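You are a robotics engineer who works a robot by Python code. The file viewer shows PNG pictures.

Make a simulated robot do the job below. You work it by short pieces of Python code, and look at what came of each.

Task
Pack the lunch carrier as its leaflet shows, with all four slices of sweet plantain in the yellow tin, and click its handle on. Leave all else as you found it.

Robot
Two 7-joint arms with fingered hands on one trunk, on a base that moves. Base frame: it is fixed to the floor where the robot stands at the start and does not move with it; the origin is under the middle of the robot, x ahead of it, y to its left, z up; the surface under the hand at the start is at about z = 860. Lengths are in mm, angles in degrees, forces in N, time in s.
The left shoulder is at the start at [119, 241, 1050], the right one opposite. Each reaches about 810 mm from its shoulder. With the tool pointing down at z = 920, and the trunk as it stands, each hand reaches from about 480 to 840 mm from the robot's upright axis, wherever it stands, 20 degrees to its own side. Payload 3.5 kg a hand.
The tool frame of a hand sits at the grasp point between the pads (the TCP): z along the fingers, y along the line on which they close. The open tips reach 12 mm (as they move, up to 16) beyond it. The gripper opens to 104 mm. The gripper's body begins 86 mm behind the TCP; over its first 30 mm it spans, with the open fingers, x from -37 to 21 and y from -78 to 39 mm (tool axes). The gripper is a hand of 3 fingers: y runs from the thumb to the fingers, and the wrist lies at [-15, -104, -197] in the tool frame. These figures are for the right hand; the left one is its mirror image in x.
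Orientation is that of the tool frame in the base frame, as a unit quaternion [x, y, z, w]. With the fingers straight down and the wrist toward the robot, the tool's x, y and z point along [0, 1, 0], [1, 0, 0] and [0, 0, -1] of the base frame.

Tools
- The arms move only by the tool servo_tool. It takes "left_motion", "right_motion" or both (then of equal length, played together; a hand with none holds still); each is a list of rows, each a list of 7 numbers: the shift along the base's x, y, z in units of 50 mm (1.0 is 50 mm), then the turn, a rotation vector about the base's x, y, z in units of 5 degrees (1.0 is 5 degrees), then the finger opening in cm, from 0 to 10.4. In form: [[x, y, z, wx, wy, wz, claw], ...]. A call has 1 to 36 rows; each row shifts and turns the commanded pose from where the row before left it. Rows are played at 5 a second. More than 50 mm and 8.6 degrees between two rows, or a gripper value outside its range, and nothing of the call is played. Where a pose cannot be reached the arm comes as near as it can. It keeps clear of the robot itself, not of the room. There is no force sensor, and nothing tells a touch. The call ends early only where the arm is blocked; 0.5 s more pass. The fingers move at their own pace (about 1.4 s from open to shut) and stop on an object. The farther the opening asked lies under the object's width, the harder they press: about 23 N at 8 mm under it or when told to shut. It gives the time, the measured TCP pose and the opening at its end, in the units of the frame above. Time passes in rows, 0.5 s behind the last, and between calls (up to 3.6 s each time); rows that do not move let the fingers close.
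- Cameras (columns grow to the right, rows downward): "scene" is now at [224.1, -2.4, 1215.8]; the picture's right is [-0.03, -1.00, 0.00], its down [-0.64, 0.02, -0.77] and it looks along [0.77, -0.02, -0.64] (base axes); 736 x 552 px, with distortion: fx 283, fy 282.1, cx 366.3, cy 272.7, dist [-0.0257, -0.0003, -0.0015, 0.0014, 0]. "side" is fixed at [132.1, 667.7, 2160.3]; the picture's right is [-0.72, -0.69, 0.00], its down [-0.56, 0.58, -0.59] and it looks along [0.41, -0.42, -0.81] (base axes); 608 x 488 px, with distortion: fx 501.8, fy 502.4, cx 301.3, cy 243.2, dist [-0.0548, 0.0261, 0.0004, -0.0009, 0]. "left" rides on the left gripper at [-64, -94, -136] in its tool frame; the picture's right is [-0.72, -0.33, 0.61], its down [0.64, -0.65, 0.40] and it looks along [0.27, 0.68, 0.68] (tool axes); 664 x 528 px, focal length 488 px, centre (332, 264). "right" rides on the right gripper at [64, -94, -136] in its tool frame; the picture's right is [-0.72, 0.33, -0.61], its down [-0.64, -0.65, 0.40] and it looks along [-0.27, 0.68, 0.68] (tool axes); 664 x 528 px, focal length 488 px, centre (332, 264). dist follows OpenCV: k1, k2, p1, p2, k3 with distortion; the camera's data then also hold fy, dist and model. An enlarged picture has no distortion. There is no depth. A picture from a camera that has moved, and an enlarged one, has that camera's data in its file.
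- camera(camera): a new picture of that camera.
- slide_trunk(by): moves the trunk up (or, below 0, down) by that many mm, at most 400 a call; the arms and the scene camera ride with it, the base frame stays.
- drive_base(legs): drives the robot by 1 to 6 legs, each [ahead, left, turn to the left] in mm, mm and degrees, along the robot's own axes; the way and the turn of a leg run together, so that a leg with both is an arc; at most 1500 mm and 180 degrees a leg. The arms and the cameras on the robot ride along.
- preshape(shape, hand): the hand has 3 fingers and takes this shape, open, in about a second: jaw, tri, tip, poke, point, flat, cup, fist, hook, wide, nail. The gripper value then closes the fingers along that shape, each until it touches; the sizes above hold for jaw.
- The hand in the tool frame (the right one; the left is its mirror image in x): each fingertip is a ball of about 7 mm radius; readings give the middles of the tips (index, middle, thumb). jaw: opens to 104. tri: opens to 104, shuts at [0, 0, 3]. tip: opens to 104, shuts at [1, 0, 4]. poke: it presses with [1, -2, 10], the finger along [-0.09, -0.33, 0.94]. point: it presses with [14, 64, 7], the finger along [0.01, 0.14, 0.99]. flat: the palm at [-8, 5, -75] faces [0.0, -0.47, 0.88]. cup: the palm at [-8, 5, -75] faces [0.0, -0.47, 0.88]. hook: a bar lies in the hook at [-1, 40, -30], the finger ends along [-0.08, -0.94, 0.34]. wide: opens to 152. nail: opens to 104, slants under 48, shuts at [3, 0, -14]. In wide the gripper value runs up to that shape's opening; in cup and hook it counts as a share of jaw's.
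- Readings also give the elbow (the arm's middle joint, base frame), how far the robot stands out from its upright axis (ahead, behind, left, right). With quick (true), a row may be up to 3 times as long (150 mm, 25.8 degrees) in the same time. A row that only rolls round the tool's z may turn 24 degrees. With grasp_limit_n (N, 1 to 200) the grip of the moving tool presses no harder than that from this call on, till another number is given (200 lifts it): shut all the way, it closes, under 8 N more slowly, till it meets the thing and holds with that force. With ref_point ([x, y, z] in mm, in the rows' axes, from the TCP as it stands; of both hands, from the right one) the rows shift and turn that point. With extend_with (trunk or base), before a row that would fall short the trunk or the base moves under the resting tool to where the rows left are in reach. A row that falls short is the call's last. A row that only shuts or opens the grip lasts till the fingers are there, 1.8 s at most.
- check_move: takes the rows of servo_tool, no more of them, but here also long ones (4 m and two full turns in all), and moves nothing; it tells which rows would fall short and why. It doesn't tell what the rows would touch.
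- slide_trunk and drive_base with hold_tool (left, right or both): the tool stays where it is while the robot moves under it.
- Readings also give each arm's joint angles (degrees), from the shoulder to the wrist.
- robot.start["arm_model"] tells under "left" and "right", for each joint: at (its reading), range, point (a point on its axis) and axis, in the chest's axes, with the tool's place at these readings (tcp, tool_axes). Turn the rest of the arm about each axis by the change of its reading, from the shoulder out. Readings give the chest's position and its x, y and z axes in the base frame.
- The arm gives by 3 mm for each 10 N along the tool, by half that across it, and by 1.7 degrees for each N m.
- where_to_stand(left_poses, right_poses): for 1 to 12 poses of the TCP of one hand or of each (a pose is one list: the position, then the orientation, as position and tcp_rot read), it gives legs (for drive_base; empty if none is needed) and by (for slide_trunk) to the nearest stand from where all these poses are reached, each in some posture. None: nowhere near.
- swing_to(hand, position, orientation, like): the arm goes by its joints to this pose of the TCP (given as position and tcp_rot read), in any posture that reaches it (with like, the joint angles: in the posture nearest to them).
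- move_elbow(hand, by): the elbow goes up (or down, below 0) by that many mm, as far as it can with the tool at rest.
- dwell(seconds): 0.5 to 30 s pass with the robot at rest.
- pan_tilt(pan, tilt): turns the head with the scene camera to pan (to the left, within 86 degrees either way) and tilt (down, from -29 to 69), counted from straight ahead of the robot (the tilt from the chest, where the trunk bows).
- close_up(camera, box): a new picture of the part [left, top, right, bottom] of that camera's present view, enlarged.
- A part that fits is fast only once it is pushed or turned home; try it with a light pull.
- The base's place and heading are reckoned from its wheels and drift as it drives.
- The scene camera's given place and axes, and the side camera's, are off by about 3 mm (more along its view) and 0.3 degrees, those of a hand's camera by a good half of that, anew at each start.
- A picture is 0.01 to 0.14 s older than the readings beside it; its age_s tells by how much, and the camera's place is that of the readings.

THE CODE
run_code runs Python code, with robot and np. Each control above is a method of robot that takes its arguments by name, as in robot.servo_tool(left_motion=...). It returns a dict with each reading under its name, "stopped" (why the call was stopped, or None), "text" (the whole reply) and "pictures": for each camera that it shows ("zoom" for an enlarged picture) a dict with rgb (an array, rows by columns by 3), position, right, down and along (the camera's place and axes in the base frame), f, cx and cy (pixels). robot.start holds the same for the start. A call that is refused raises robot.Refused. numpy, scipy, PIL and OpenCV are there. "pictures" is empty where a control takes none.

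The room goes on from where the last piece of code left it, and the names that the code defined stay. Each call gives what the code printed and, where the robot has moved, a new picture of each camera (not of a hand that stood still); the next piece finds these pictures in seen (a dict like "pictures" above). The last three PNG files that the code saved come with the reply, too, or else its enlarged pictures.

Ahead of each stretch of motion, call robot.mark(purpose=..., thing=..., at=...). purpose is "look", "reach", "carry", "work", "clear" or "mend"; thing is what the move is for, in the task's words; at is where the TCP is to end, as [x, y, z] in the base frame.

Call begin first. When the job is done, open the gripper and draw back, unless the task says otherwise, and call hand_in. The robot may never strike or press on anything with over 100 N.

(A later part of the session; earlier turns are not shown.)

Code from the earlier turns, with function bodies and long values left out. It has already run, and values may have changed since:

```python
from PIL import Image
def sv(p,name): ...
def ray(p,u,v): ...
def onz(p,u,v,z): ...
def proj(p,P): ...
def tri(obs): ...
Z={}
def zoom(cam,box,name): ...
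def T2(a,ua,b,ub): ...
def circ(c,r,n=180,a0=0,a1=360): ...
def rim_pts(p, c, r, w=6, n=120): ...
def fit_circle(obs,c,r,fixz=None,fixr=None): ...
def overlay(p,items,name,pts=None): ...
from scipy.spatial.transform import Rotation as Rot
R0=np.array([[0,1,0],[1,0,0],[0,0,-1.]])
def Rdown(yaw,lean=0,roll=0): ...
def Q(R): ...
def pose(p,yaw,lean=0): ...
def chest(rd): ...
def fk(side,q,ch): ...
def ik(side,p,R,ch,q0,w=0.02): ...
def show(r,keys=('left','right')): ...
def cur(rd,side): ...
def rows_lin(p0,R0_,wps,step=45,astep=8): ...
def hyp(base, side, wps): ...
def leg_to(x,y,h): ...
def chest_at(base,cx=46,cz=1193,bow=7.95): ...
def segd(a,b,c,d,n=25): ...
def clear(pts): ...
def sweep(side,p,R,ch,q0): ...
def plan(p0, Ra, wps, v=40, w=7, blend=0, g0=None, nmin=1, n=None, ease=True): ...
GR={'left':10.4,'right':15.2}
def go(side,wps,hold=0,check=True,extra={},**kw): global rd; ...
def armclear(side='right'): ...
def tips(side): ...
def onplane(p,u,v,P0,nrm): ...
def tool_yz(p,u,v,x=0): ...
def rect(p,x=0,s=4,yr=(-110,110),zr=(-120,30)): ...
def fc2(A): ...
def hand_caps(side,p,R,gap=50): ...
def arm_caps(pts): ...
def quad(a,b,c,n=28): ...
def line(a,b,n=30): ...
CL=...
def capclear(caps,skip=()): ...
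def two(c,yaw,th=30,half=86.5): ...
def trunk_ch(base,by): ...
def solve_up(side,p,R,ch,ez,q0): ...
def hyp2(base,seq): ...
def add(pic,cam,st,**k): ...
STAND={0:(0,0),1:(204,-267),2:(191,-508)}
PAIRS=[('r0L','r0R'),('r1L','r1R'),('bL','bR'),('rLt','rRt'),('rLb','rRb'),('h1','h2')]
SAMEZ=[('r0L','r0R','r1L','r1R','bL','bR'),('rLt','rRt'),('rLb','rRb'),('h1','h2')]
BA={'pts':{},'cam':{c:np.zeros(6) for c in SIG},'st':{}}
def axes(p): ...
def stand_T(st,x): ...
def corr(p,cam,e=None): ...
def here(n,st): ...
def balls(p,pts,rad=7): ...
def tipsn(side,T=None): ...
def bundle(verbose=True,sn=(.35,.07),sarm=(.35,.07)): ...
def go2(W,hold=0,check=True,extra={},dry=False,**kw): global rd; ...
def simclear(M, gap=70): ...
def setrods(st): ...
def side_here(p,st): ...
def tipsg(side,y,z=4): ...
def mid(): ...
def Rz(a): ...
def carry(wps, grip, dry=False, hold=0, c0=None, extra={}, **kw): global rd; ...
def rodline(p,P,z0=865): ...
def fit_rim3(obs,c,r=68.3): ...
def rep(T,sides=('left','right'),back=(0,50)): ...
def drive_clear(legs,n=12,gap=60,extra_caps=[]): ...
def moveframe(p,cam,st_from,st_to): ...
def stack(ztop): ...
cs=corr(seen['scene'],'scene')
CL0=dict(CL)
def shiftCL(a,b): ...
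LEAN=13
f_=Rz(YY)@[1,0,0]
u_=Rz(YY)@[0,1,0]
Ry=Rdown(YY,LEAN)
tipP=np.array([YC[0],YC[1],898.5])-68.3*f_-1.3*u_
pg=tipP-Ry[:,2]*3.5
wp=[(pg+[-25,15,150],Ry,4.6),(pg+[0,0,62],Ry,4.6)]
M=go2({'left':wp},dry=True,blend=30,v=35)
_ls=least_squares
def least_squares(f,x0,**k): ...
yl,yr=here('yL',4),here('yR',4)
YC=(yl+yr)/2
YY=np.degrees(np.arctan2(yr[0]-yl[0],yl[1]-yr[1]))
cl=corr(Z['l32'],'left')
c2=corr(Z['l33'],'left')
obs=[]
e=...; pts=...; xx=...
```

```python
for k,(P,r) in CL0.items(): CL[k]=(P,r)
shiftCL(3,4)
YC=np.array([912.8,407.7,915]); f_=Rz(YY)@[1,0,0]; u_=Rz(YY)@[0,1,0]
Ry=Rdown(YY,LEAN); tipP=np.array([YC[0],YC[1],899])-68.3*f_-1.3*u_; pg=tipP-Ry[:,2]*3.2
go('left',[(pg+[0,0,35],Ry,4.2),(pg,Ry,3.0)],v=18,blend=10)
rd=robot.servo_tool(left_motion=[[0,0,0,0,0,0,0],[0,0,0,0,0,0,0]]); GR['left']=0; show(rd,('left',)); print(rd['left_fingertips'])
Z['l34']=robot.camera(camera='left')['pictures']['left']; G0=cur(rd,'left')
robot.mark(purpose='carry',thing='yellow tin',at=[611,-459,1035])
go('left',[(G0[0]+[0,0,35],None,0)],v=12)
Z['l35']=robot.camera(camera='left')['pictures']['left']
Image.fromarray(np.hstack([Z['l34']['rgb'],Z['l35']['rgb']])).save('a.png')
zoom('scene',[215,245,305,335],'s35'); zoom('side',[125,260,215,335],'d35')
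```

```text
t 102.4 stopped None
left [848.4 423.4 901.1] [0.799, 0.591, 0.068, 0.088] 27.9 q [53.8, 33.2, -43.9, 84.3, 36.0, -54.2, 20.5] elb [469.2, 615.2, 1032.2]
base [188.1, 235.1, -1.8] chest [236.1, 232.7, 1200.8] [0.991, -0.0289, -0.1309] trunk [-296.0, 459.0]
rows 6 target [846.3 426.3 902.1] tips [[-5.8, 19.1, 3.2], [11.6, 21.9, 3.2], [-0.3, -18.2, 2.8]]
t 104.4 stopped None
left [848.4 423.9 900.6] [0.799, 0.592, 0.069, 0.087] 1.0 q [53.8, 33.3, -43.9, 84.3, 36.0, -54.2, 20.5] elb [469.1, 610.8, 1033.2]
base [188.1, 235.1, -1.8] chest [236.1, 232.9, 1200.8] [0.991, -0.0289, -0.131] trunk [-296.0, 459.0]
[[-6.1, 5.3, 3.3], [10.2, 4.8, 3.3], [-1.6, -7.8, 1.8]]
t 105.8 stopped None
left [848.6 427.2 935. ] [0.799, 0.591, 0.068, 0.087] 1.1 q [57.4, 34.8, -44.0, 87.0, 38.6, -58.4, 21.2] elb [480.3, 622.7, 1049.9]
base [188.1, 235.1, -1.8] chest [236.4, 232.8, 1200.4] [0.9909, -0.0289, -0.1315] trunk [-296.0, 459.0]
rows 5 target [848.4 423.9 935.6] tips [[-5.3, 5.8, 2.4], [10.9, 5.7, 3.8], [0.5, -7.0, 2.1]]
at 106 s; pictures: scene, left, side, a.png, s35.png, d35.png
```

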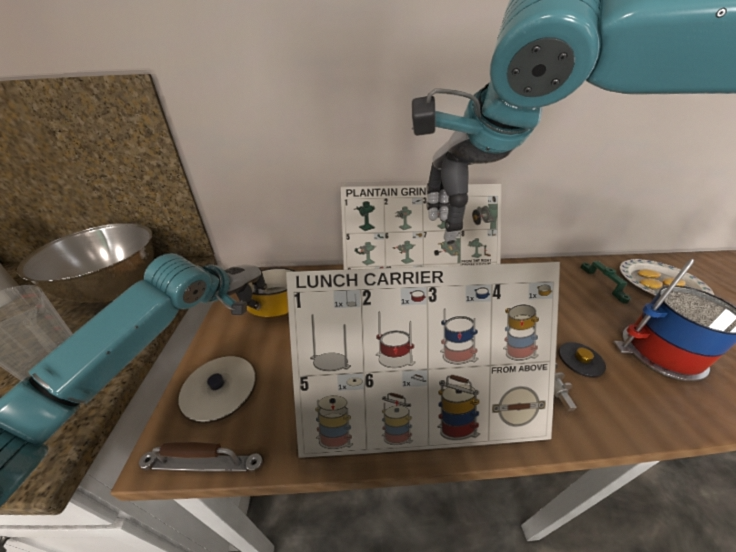

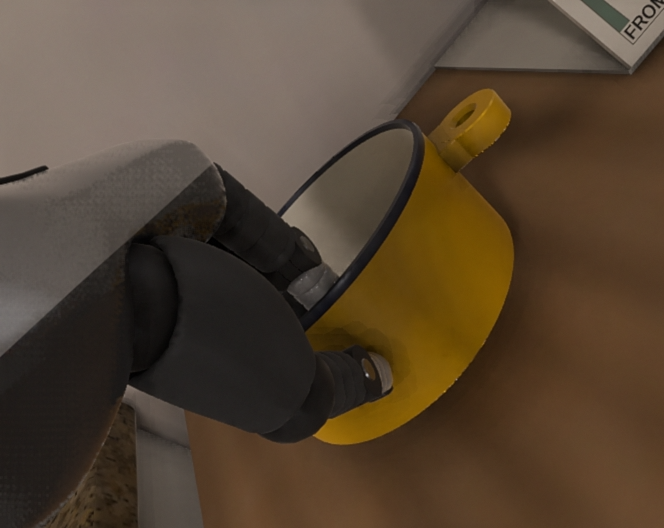

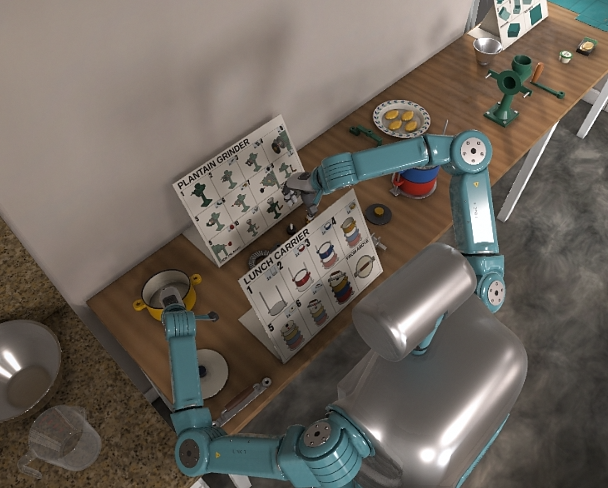

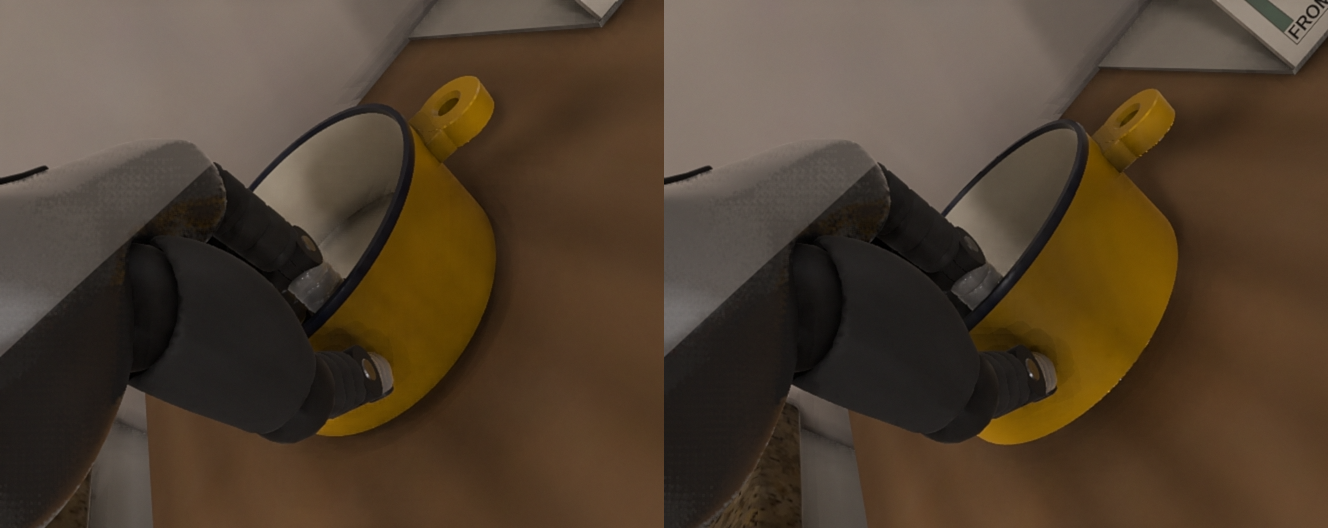

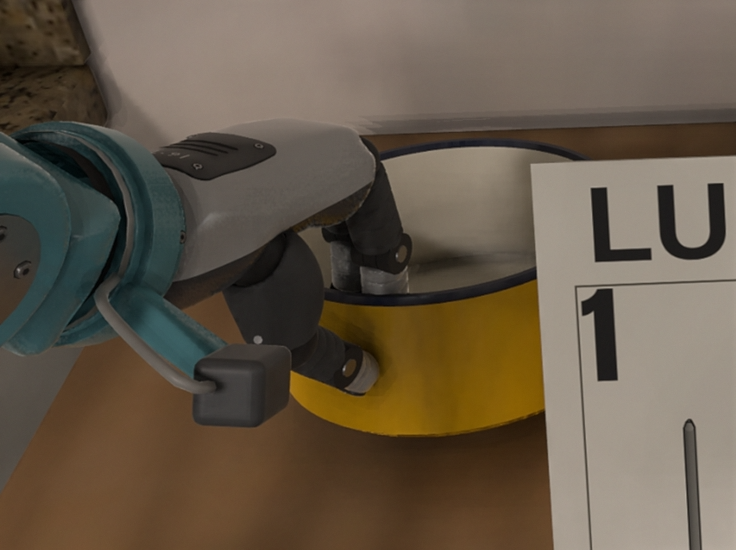

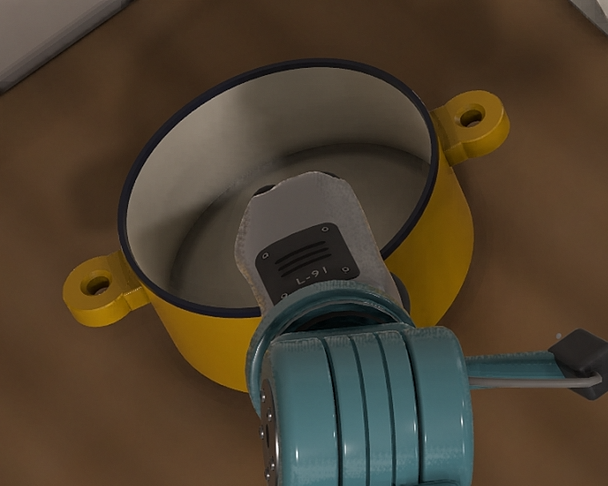

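```python
def tin_rim_pts(p,c,R,w=6,n=120,r=68.4):
    # rim points found in the tin's own frame
    q=dict(p); q.update(position=R.T@(np.array(p['position'])-c),right=R.T@p['right'],down=R.T@p['down'],along=R.T@p['along'])
    return rim_pts(q,[0,0,0],r,w=w,n=n)
def fit_tin(views,holes,c,R,ws=(12,6,4)):
    for w in ws:
        obs=[(p,tin_rim_pts(p,c,R,w)) for p in views]
        def f(x):
            cc=c+x[:3]; Rr=Rot.from_rotvec(x[3:],degrees=True).as_matrix()@R; res=[]
            ring=circ([0,0,0],68.4,720)@Rr.T+cc
            for p,pts in obs:
                if len(pts)==0: continue
                uv=proj(p,ring); s_=p['f']/((cc-p['position'])@p['along']); t=np.roll(uv,-1,0)-uv; t/=np.linalg.norm(t,axis=1)[:,None]
                for q in pts:
                    i=np.argmin(((uv-q)**2).sum(1)); d=q-uv[i]; res.append((d[0]*t[i,1]-d[1]*t[i,0])/s_*0.5)
            for p,sg,u,v in holes:
                P=cc+Rr@[0,86*sg,-11.5]; s_=p['f']/((P-p['position'])@p['along']); res+=list((proj(p,P)[0]-[u,v])/s_*2)
            return np.array(res)
        s=_ls(f,np.zeros(6),loss='soft_l1',f_scale=.5,diff_step=None,x_scale=1,method='trf')
        c=c+s.x[:3]; R=Rot.from_rotvec(s.x[3:],degrees=True).as_matrix()@R
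    print('n',[len(o[1]) for o in obs],'med',np.median(abs(s.fun)).round(2),'holes',s.fun[-2*len(holes):]/2 if holes else '')
    return c,R
def ypr(R): return Rot.from_matrix(R).as_euler('ZYX',degrees=True)
zoom('left',[290,70,530,350],'l36')
cl=corr(Z['l36'],'left'); dd=moveframe(Z['d35'],'side',0,4)
c0=np.array([910,410,952.]); Rt0=Rz(YY)@Rot.from_euler('y',7,degrees=True).as_matrix()
u,v=proj(cl,onz(corr(Z['l35'],'left'),465,117,940))[0]; print(u,v)
ct,Rt=fit_tin([cl,dd],[(cl,-1,u,v),(dd,1,96,284),(dd,-1,471,117)],c0,Rt0); print(ct,ypr(Rt))
ct2,Rt2=fit_tin([cl],[(cl,-1,u,v)],ct,Rt,(4,4)); print(ct2,ypr(Rt2))
overlay(cl,[circ([0,0,0],68.4,90)@Rt.T+ct,[ct+Rt@[0,-86,-11.5]]],'a.png')
```

```text
435.67661538461573 88.62584615384623
n [41, 105] med 0.12 holes [ 0.4  0.4  0.4  0.1 -0.3  0.1]
[919.2 407.  945.9] [-19.3   8.9  -2.1]
n [42] med 0.11 holes [-0.  0.]
[918.3 407.3 946.1] [-18.4   8.9  -2.2]
at 106 s; pictures: l36.png, a.png
```

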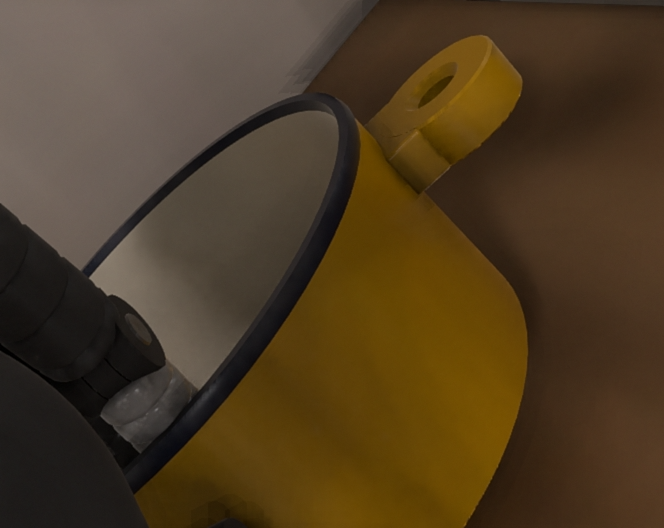

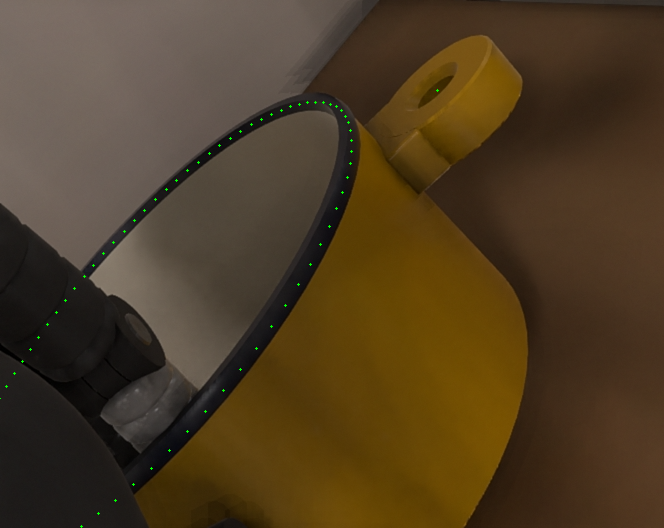

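```python
p0,Ra=cur(rd,'left'); REL=(Rt.T@(p0-ct),Rt.T@Ra); print(REL[0],ypr(REL[1]@R0.T))
def toolfor(c,yaw): return np.array(c,float)+Rz(yaw)@REL[0],Rz(yaw)@REL[1]
path=[(*toolfor([678,-474,z],-12.1),0) for z in(1235,1140,1058)]
for b in [(200,-560,15),(185,-560,14),(150,-600,5)]:
    print(b,hyp(b,'left',path).split('\n')[0]); 
    for pp_ in path:
        q,e,pp=solve_up('left',pp_[0],pp_[1],trunk_ch(b,145),1130,np.array(rd['left_joint angles'])); print('   ',round(e),q.round(),pp[3].round(),pp[5].round(),round(np.linalg.norm(pp[5]-pp[1])))
    print('  slices',hyp(b,'right',[([955,-695,960],Rdown(-8),4),([955,-695,862],Rdown(-8),4),([900,-690,1140],Rdown(-8),4),([678,-474,1140],Rdown(-8),4),([678,-474,1000],Rdown(-8),4)]).split('\n')[0])
```

```text
[-70.7  -3.4 -22.2] [  1.5 -21.6   2.3]
(200, -560, 15) every row is in reach
    0 [  93.    9.  -48.  128.   46. -115.   61.] [ 490. -205. 1191.] [ 442. -424. 1358.] 309
    0 [  82.   16.  -61.  136.   34. -108.   65.] [ 471. -180. 1130.] [ 442. -424. 1263.] 271
    0 [ 83.  23. -82. 138.  24. -96.  78.] [ 454. -149. 1130.] [ 442. -424. 1181.] 264
  slices every row is in reach
(185, -560, 14) every row is in reach
    0 [  91.    9.  -47.  126.   43. -115.   57.] [ 481. -212. 1180.] [ 442. -424. 1358.] 317
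    0 [  82.   17.  -61.  134.   33. -106.   64.] [ 460. -179. 1130.] [ 442. -424. 1263.] 281
    0 [ 83.  24. -81. 136.  24. -94.  77.] [ 443. -149. 1130.] [ 442. -424. 1181.] 273
  slices every row is in reach
(150, -600, 5) every row is in reach
    0 [  87.   24.  -39.  129.   46. -115.   53.] [ 471. -224. 1164.] [ 442. -424. 1358.] 300
    0 [  79.   35.  -54.  138.   38. -101.   62.] [ 436. -178. 1130.] [ 442. -424. 1263.] 262
    0 [ 80.  43. -75. 140.  26. -89.  73.] [ 413. -151. 1130.] [ 442. -424. 1181.] 254
  slices right hand would fall short: row 1, 2, 3 (row 1: the arm is stretched; short by 54.0 mm and 2.0 degrees; another posture of the arm reaches the last pose; with extend_with the robot looks for a place from which the rows are in reach)
at 106 s; pictures: scene, side
```

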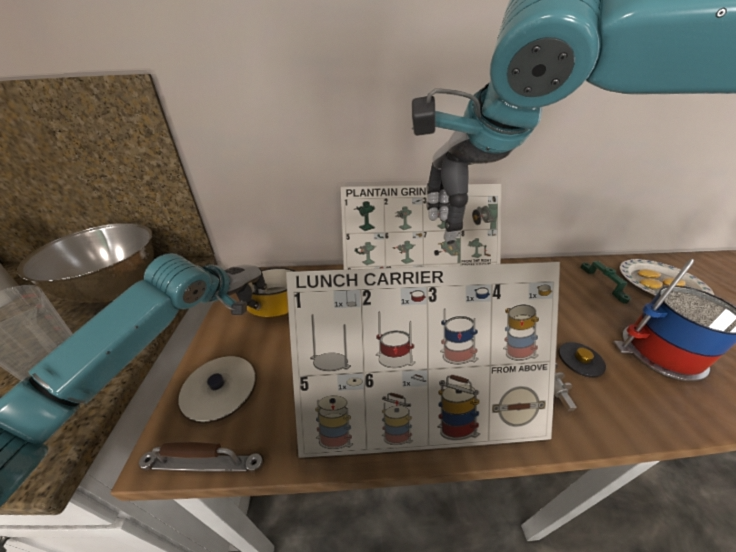

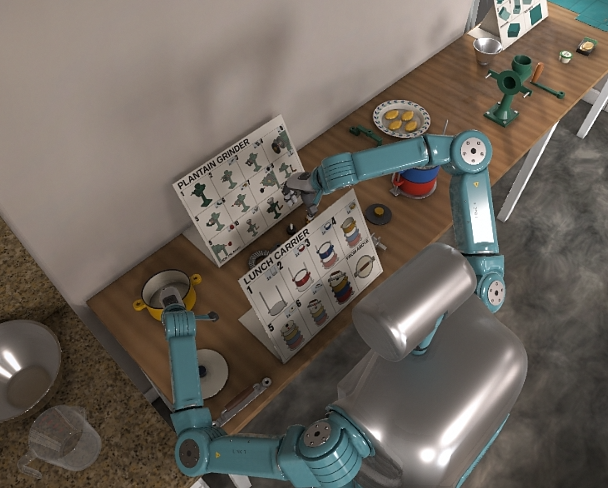

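```python
wp=[(*toolfor([905,415,1060],-18),0),(*toolfor([880,415,1215],-20),0),(*toolfor([755,345,1234],-23),0)]
M=go2({'left':wp},dry=True,blend=35,v=28,w=4); simclear(M,10)
go('left',wp,blend=35,v=28,w=4)
def tin_now(views,holes,ws=(8,4,4)):
    p0,Ra=cur(rd,'left'); Rt=Ra@REL[1].T; ct=p0-Rt@REL[0]; print('expected',ct,ypr(Rt))
    ct,Rt=fit_tin(views,holes,ct,Rt,ws); print('found',ct,ypr(Rt)); return ct,Rt
zoom('left',[290,70,530,350],'l37'); Image.fromarray(np.hstack([Z['l36']['rgb'],Z['l37']['rgb']])).save('a.png')
ct,Rt=tin_now([corr(Z['l37'],'left')],[])
L=leg_to(188,-555,14); print(L); drive_clear([L],n=40,gap=30,extra_caps=[(ct+[0,0,-33],ct+[0,0,-32],80)])
```

```text
left {'rodL': 737, 'rodR': 903, 'leaf1': 72, 'leaf2': 194, 'grinder': 1297, 'wall': 212, 'pins': 1268, 'stack': 755, 'jug': 155} q [  83.   37.  -35.  126.   54. -101.   42.] elbow [ 516.  634. 1158.]
t 109.5 stopped None
left [ 687.4  366.2 1211.3] [0.808, 0.558, 0.124, 0.145] 0.8 q [83.2, 36.8, -35.3, 126.6, 53.4, -101.0, 43.4] elb [519.2, 632.7, 1156.7]
base [188.1, 235.1, -1.8] chest [238.0, 233.2, 1201.9] [0.9908, -0.0289, -0.132] trunk [-296.0, 459.0]
rows 16 target [ 688.5  369.5 1211.8] tips [[-5.5, 5.4, 3.7], [12.5, 6.3, 3.0], [1.7, -7.6, 1.7]]
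expected [ 753.9  342.1 1233.8] [-22.7  -0.2   0.1]
n [50] med 0.03 holes 
found [ 757.8  344.6 1232.3] [-33.5   0.3   3.6]
[-84.32561082577475, -788.1105616988897, 15.8]
{'rodL': 51, 'rodR': 79, 'leaf1': -8, 'leaf2': 238, 'grinder': 224, 'wall': 266, 'pins': 250, 'stack': 149, 'jug': 174} [ 188. -555.   14.]
at 109 s; pictures: scene, left, side, l37.png, a.png
```

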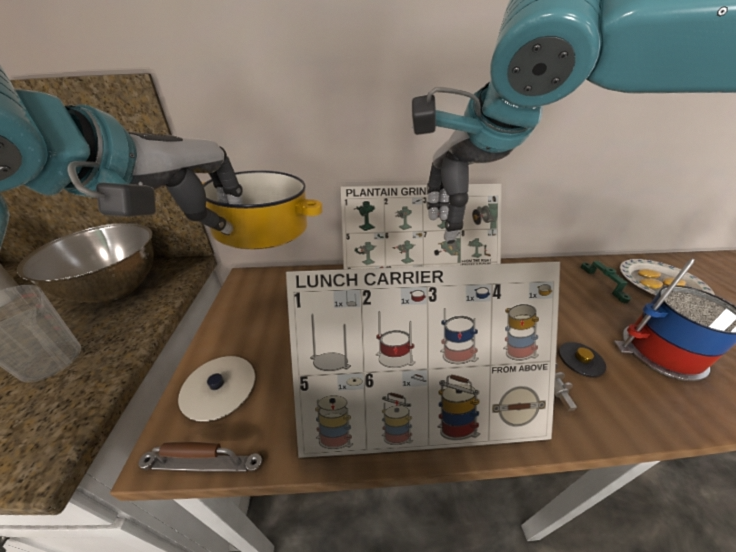

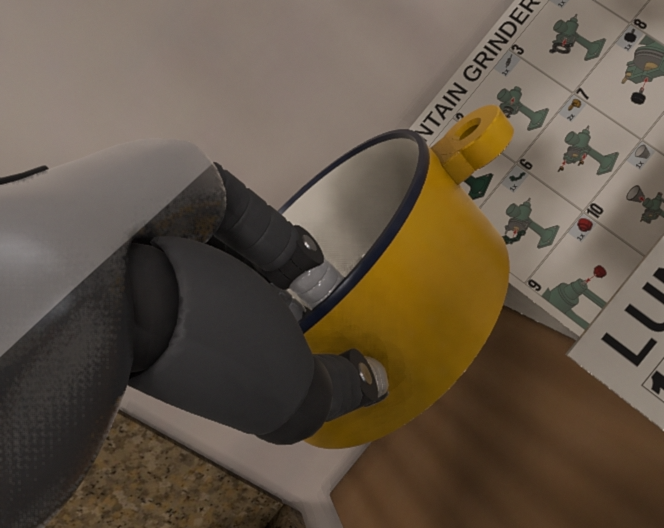

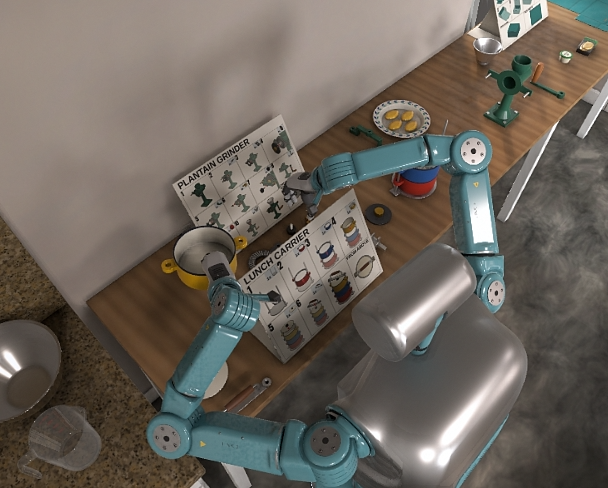

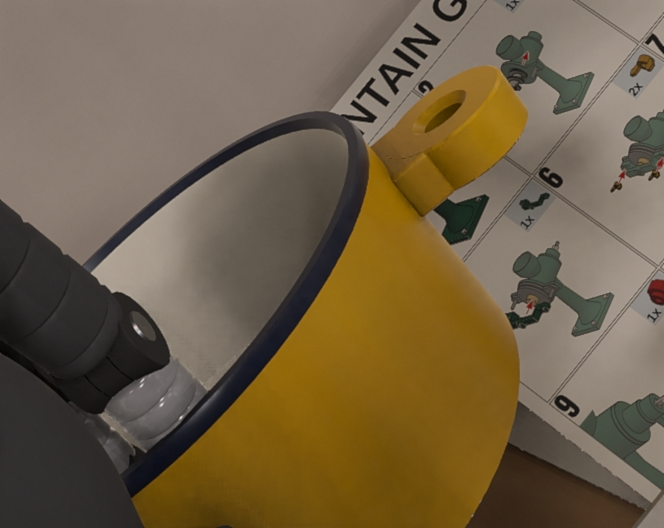

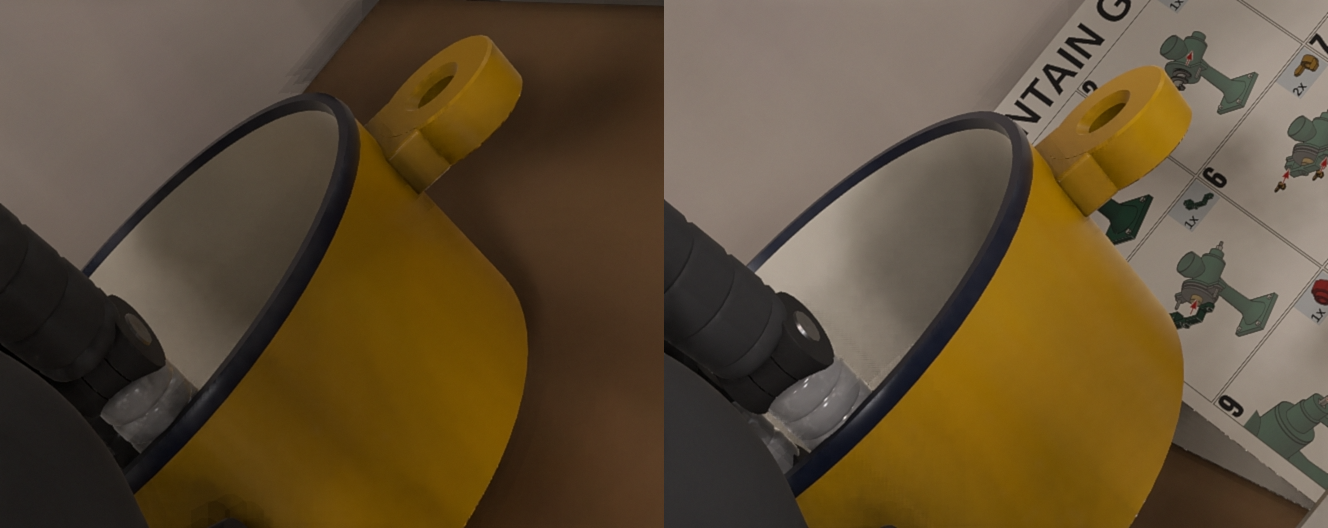

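```python
zoom('scene',[185,150,335,265],'s38'); zoom('side',[150,210,260,300],'d38'); zoom('left',[290,70,530,350],'l38')
Image.fromarray(np.hstack([Z['l37']['rgb'],Z['l38']['rgb']])).save('l38.png')
print(np.abs(Z['l37']['rgb'].astype(int)-Z['l38']['rgb']).mean())
```

```text
6.8636696406839475
at 109 s; pictures: s38.png, d38.png, l38.png
```

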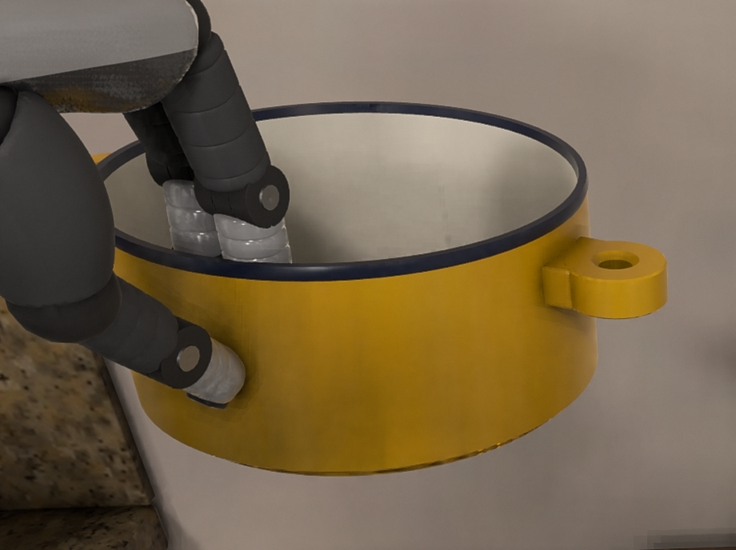

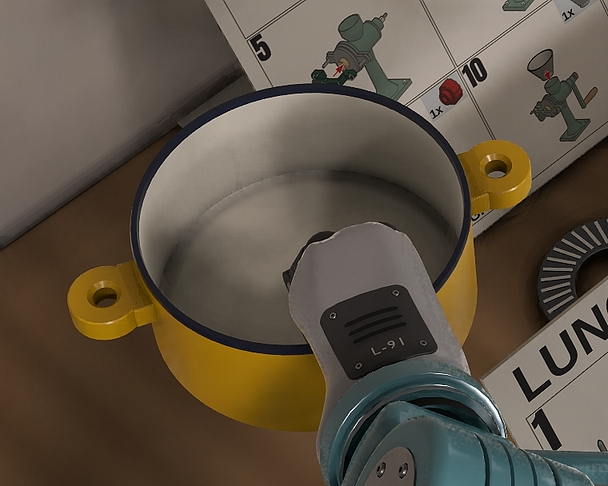

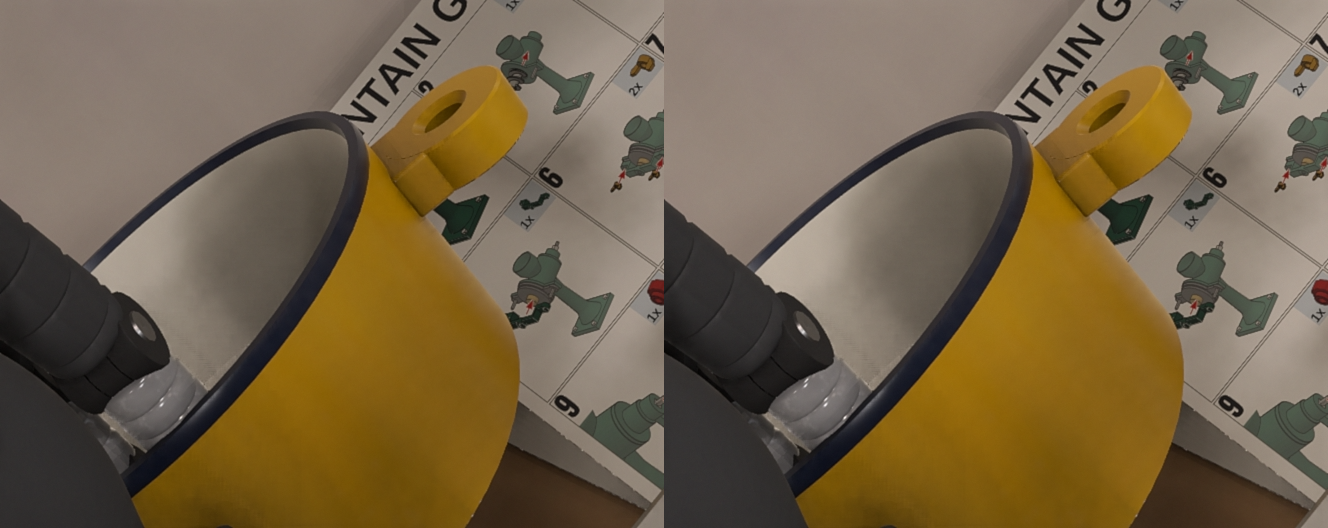

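```python
cl,cs,dd=corr(Z['l38'],'left'),corr(Z['s38'],'scene'),moveframe(Z['d38'],'side',0,4)
ct,Rt=tin_now([cl,cs,dd],[(cl,-1,441,111),(cs,-1,615,259),(dd,1,103,294),(dd,-1,497,166)])
p0,Ra=cur(rd,'left'); REL=(Rt.T@(p0-ct),Rt.T@Ra); print(REL[0],ypr(REL[1]@R0.T))
caps=[(ct+Rt@[70*np.cos(a),70*np.sin(a),-64],ct+Rt@[70*np.cos(a),70*np.sin(a),0],3) for a in np.linspace(0,6.28,24)]
if drive_clear([L],n=40,gap=30,extra_caps=caps)>25:
    rd=robot.drive_base(legs=[L]); show(rd)
    zoom('left',[290,70,530,350],'l39'); Image.fromarray(np.hstack([Z['l38']['rgb'],Z['l39']['rgb']])).save('l39.png')
```

```text
expected [ 753.9  342.1 1233.8] [-22.7  -0.2   0.1]
n [49, 71, 104] med 0.12 holes [ 0.   1.9 -0.2  1.4  0.4  0.6 -0.6  0.1]
found [ 753.3  346.1 1233.8] [-21.5   0.1   3.7]
[-68.6  -6.8 -22.2] [  1.7 -21.9  -1.6]
{'rodL': 64, 'rodR': 79, 'leaf1': 32, 'leaf2': 244, 'grinder': 224, 'wall': 276, 'pins': 250, 'stack': 170, 'jug': 174} [ 188. -555.   14.]
t 113.7 stopped None
left [ 634.9 -283.  1212.7] [0.722, 0.665, 0.142, 0.127] 0.7 q [83.3, 36.8, -35.3, 126.4, 53.4, -101.0, 43.3] elb [397.8, -75.6, 1159.1]
right [ 726.  -552.5 1192.1] [0.618, 0.786, 0.001, -0.003] 49.8 q [145.5, 32.7, -114.9, 103.6, 94.9, -69.8, 68.7] elb [530.4, -857.1, 1387.3]
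base [190.3, -553.2, 14.5] chest [237.7, -538.7, 1200.6] [0.9602, 0.2459, -0.1323] trunk [-294.0, 460.0]
at 114 s; pictures: scene, right, left, side, l39.png
```

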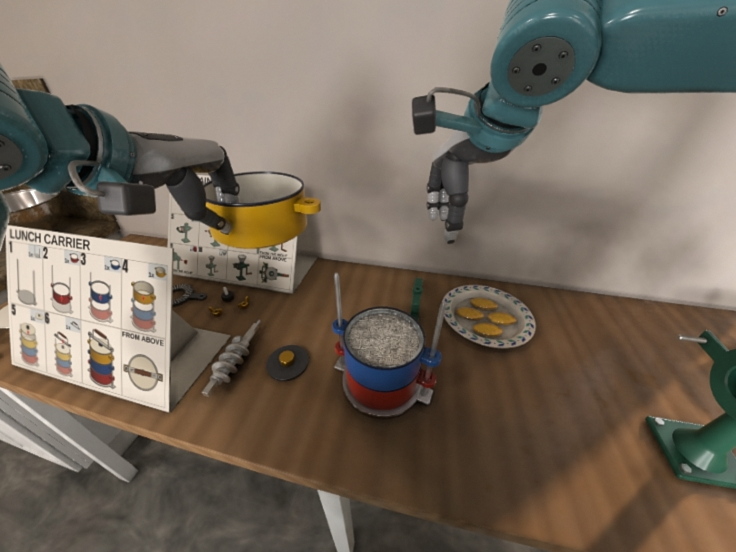

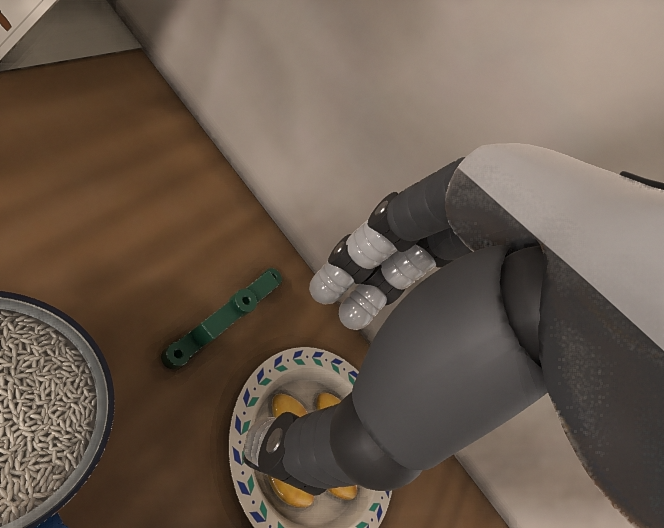

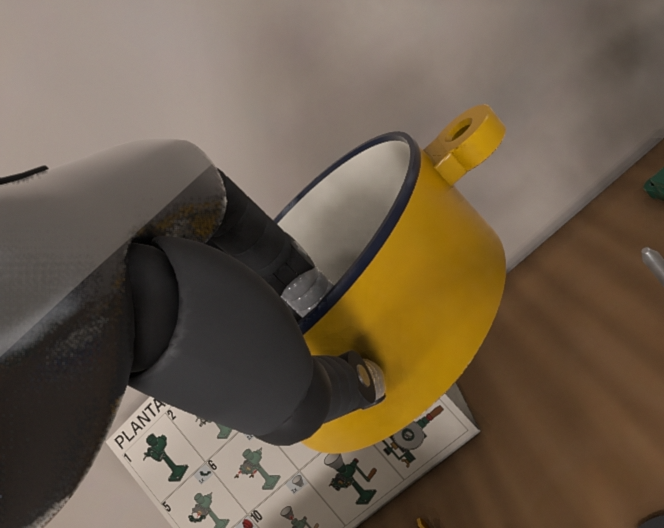

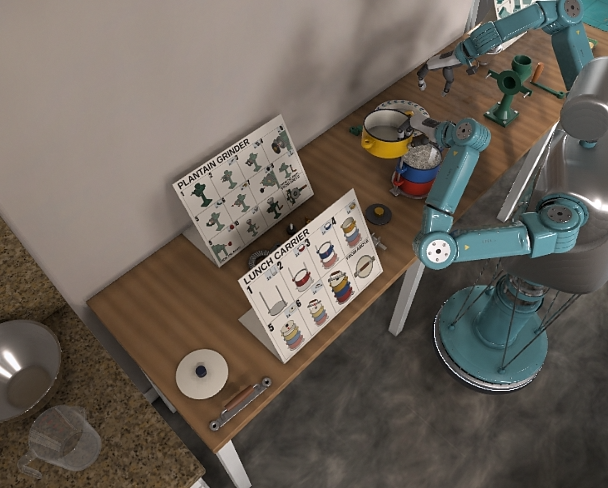

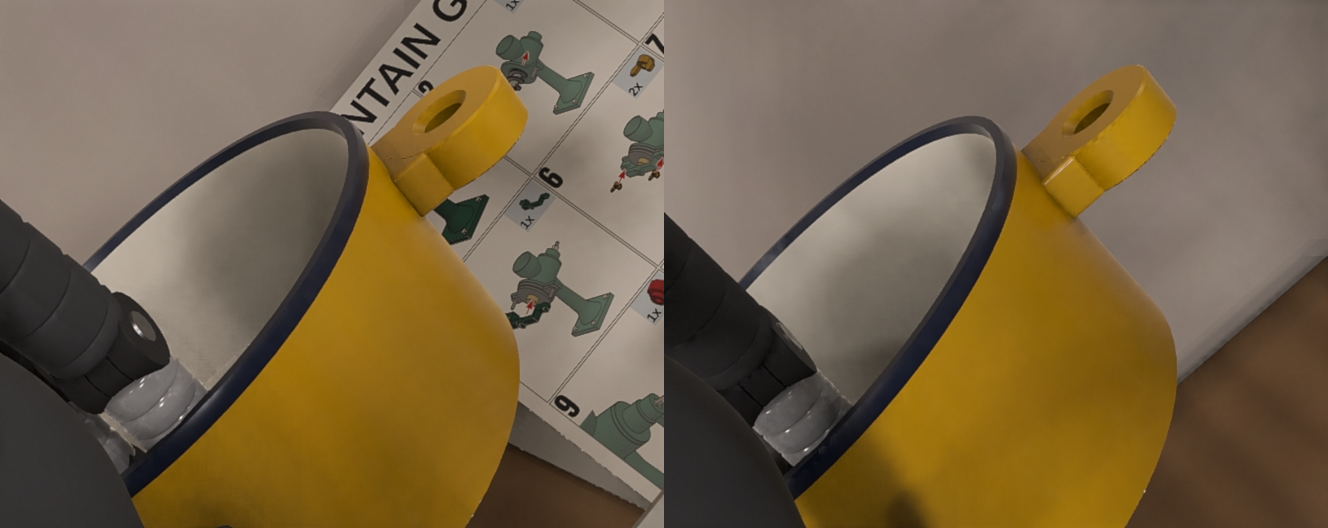

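```python
zoom('scene',[310,260,470,425],'s40'); zoom('side',[350,95,460,205],'d40'); zoom('scene',[185,150,335,265],'s40y')
```

```text
at 114 s; pictures: s40.png, d40.png, s40y.png
```

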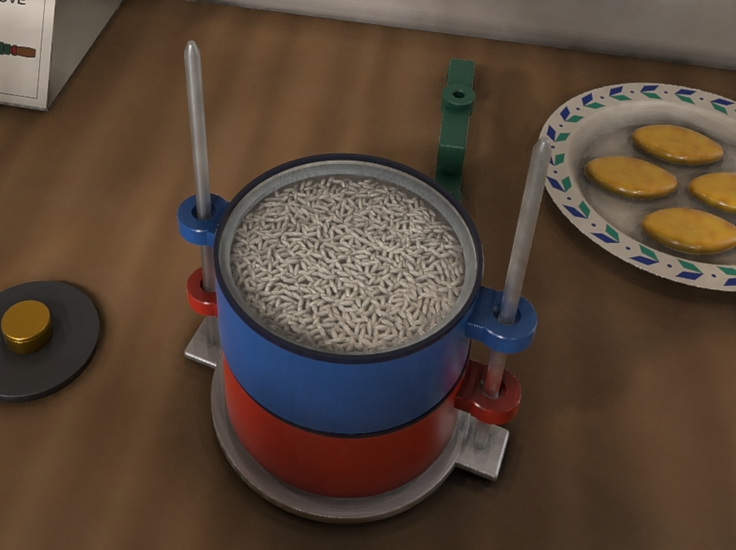

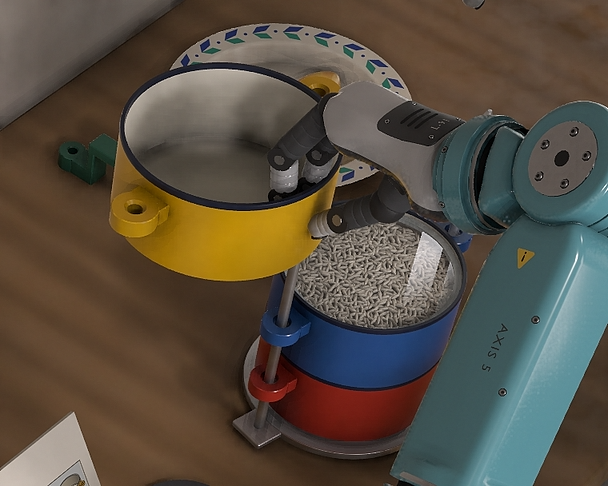

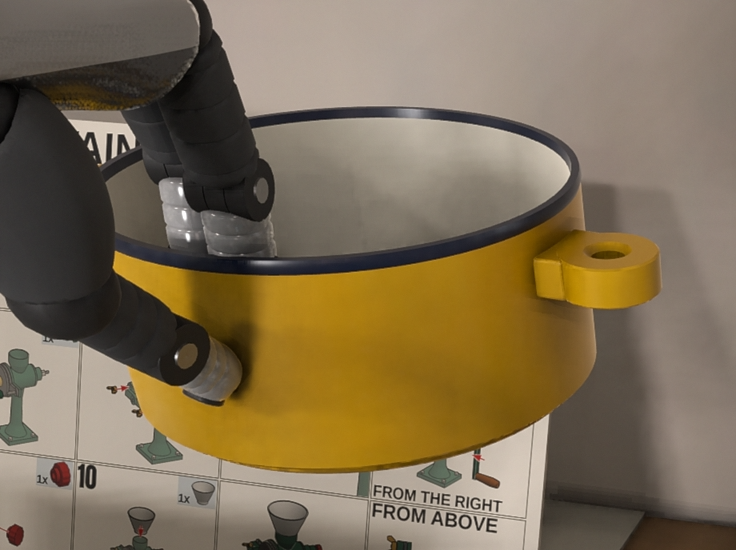

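```python
zoom('right',[150,255,300,380],'r40'); zoom('left',[560,160,664,300],'l40')
```

```text
at 114 s; pictures: r40.png, l40.png
```

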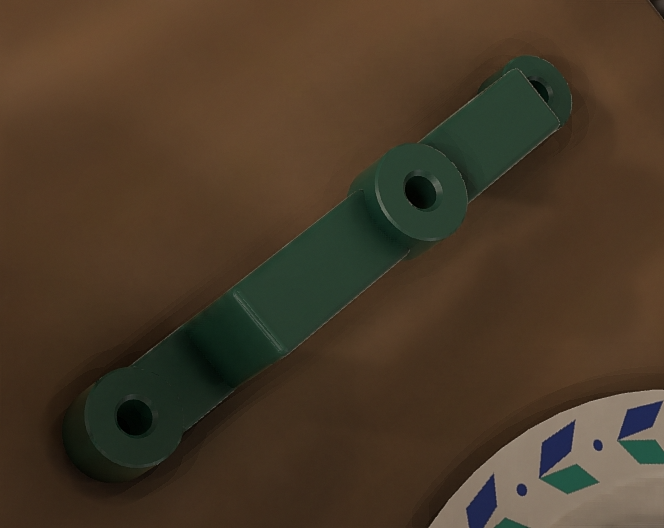

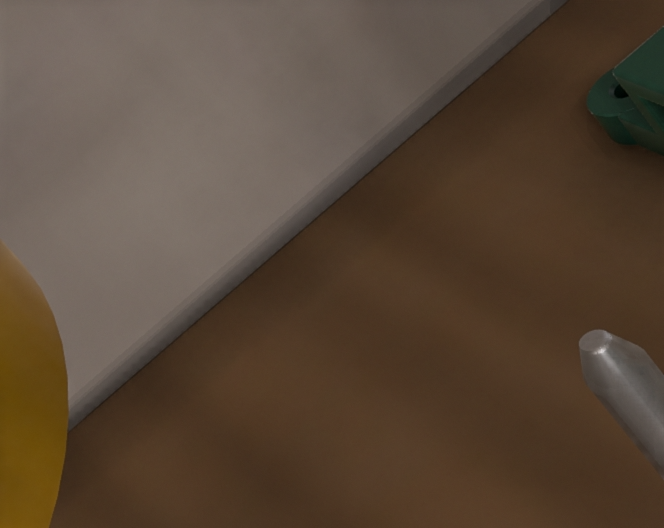

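```python
STAND[5]=(190,-553); BA['st'][5]=np.array([-5,0,0.5])
print(proj(corr(Z['l40'],'left'),[[696,-390,1100],[660,-558,1100]]))
add('s40','scene',5,rLt=(191,43),rRt=(544,141),gm=(459,94)); add('r40','right',5,gm=(423,191),gn=(133,415)); add('l40','left',5,rLt=(595,341))
bundle(sn=(.6,.12),sarm=(.7,.12)); shiftCL(4,5); setrods(5)
rl,rr=here('rLt',5),here('rRt',5); FC=(rl+rr)/2; FY=np.degrees(np.arctan2(rr[0]-rl[0],rl[1]-rr[1])); print(rl,rr,FC,FY); stack(997)
cl,cs,dd=corr(Z['l39'],'left'),corr(Z['s40y'],'scene'),moveframe(Z['d40'],'side',0,5)
ct,Rt=tin_now([cl,cs,dd],[(cl,-1,425,111),(cs,-1,608,250),(dd,1,135,207)])
p0,Ra=cur(rd,'left'); REL=(Rt.T@(p0-ct),Rt.T@Ra); print(REL[0],ypr(REL[1]@R0.T))
```

```text
[[ 569.5  404.5]
 [2282.1 -660.7]]
cost 52.9 rms 0.61 spacing 172.1 bad [('s2_frame', 'gf', [2.5, -0.6])]
known [[0.4, 0.5], [-0.3, 1.2], [0.6, 0.3], [0.4, 0.2], [-0.1, 0.5], [0.6, 1.1], [1.7, -0.9], [1.2, -0.1], [-0.6, -0.2], [0.4, 0.1], [0.1, -1.1], [-0.4, -0.3], [-0.5, -0.2], [-0.3, 0.1], [-0.6, 0.1], [-1.1, -0.0], [-0.6, -1.1], [0.6, 0.1]]
{'scene': [-1.12, 3.11, 2.84, 0.32, -0.35, -0.13], 'side': [-0.41, -0.54, 2.83, -0.13, -0.08, 0.18], 'left': [-1.32, 0.53, 3.19, -0.14, -0.07, -0.0], 'right': [0.82, 0.65, 0.3, -0.11, 0.06, -0.04]} {1: [-1.3, 3.01, 0.45], 2: [0.03, 3.41, 0.52], 3: [-0.05, 2.99, 0.32], 4: [-9.75, -0.77, 0.51], 5: [-1.3, 3.14, 1.29]}
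[ 700.  -397.9 1100.5] [ 661.  -565.4 1100.4] [ 680.5 -481.7 1100.5] -13.123656324111767
expected [ 703.8 -284.1 1235.2] [-5.4  0.1  3.5]
n [52, 55, 97] med 0.13 holes [ 0.3  1.4  2.1  0.9 -0.1  1. ]
found [ 707.5 -284.8 1232.6] [-5.4  0.4  1.8]
[-72.3  -5.7 -20.3] [  1.  -22.3   0.3]
at 114 s; pictures: none, as the robot has not moved
```

```python
W={'left':[(*toolfor([690,-400,1225],-9),0),(*toolfor([FC[0],FC[1],1200],FY),0),(*toolfor([FC[0],FC[1],1174],FY),0)],
   'right':[([790,-670,1170],Rdown(3),5.2),([850,-715,1060],Rdown(-5),5.2)]}
M=go2(W,dry=True,blend=25,v=18,w=3); simclear(M,30); print(len(M['left_motion']))
robot.mark(purpose='carry',thing='yellow tin',at=toolfor([FC[0],FC[1],1058],FY)[0].round().tolist())
go2(W,blend=25,v=18,w=3)
zoom('left',[290,70,560,350],'l41'); zoom('scene',[300,190,480,340],'s41'); zoom('side',[375,95,465,185],'d41')
```

```text
left {'rodL': 98, 'rodR': 94, 'leaf1': 148, 'leaf2': 382, 'grinder': 473, 'wall': 419, 'pins': 447, 'stack': 136, 'jug': 817} q [  85.   13.  -56.  131.   38. -107.   63.] elbow [ 473. -186. 1147.]
right {'rodL': 167, 'rodR': 85, 'leaf1': 424, 'leaf2': 429, 'grinder': 126, 'wall': 174, 'pins': 172, 'stack': 180, 'jug': 1255} q [ 133.   47. -129.   95.   77.  -60.   70.] elbow [ 554. -919. 1310.]
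17
t 117.7 stopped None
left [ 608.9 -473.1 1154.8] [0.762, 0.618, 0.123, 0.149] 0.7 q [92.0, 16.6, -63.2, 131.4, 42.1, -101.1, 70.4] elb [469.1, -168.6, 1185.7]
right [ 850.  -716.4 1056.5] [0.736, 0.677, -0.003, -0.001] 49.8 q [126.8, 49.6, -121.8, 94.7, 73.5, -63.2, 68.7] elb [558.7, -929.2, 1290.5]
base [190.2, -553.5, 14.5] chest [236.9, -538.7, 1203.3] [0.9606, 0.246, -0.1297] trunk [-294.0, 460.0]
left err [ 0.1 -2.3  1.1] [-0.1  0.   0.2] tips [[-2.4, 5.6, 3.3], [14.4, 5.0, 2.7], [2.9, -8.1, 2.2]]
right err [ 0.  -1.4 -3.5] [-0.1  0.3  0.2] tips [[6.1, 33.1, 3.8], [-11.1, 32.8, 4.3], [-0.1, -34.5, 2.7]]
at 118 s; pictures: scene, right, left, side, l41.png, s41.png, d41.png
```

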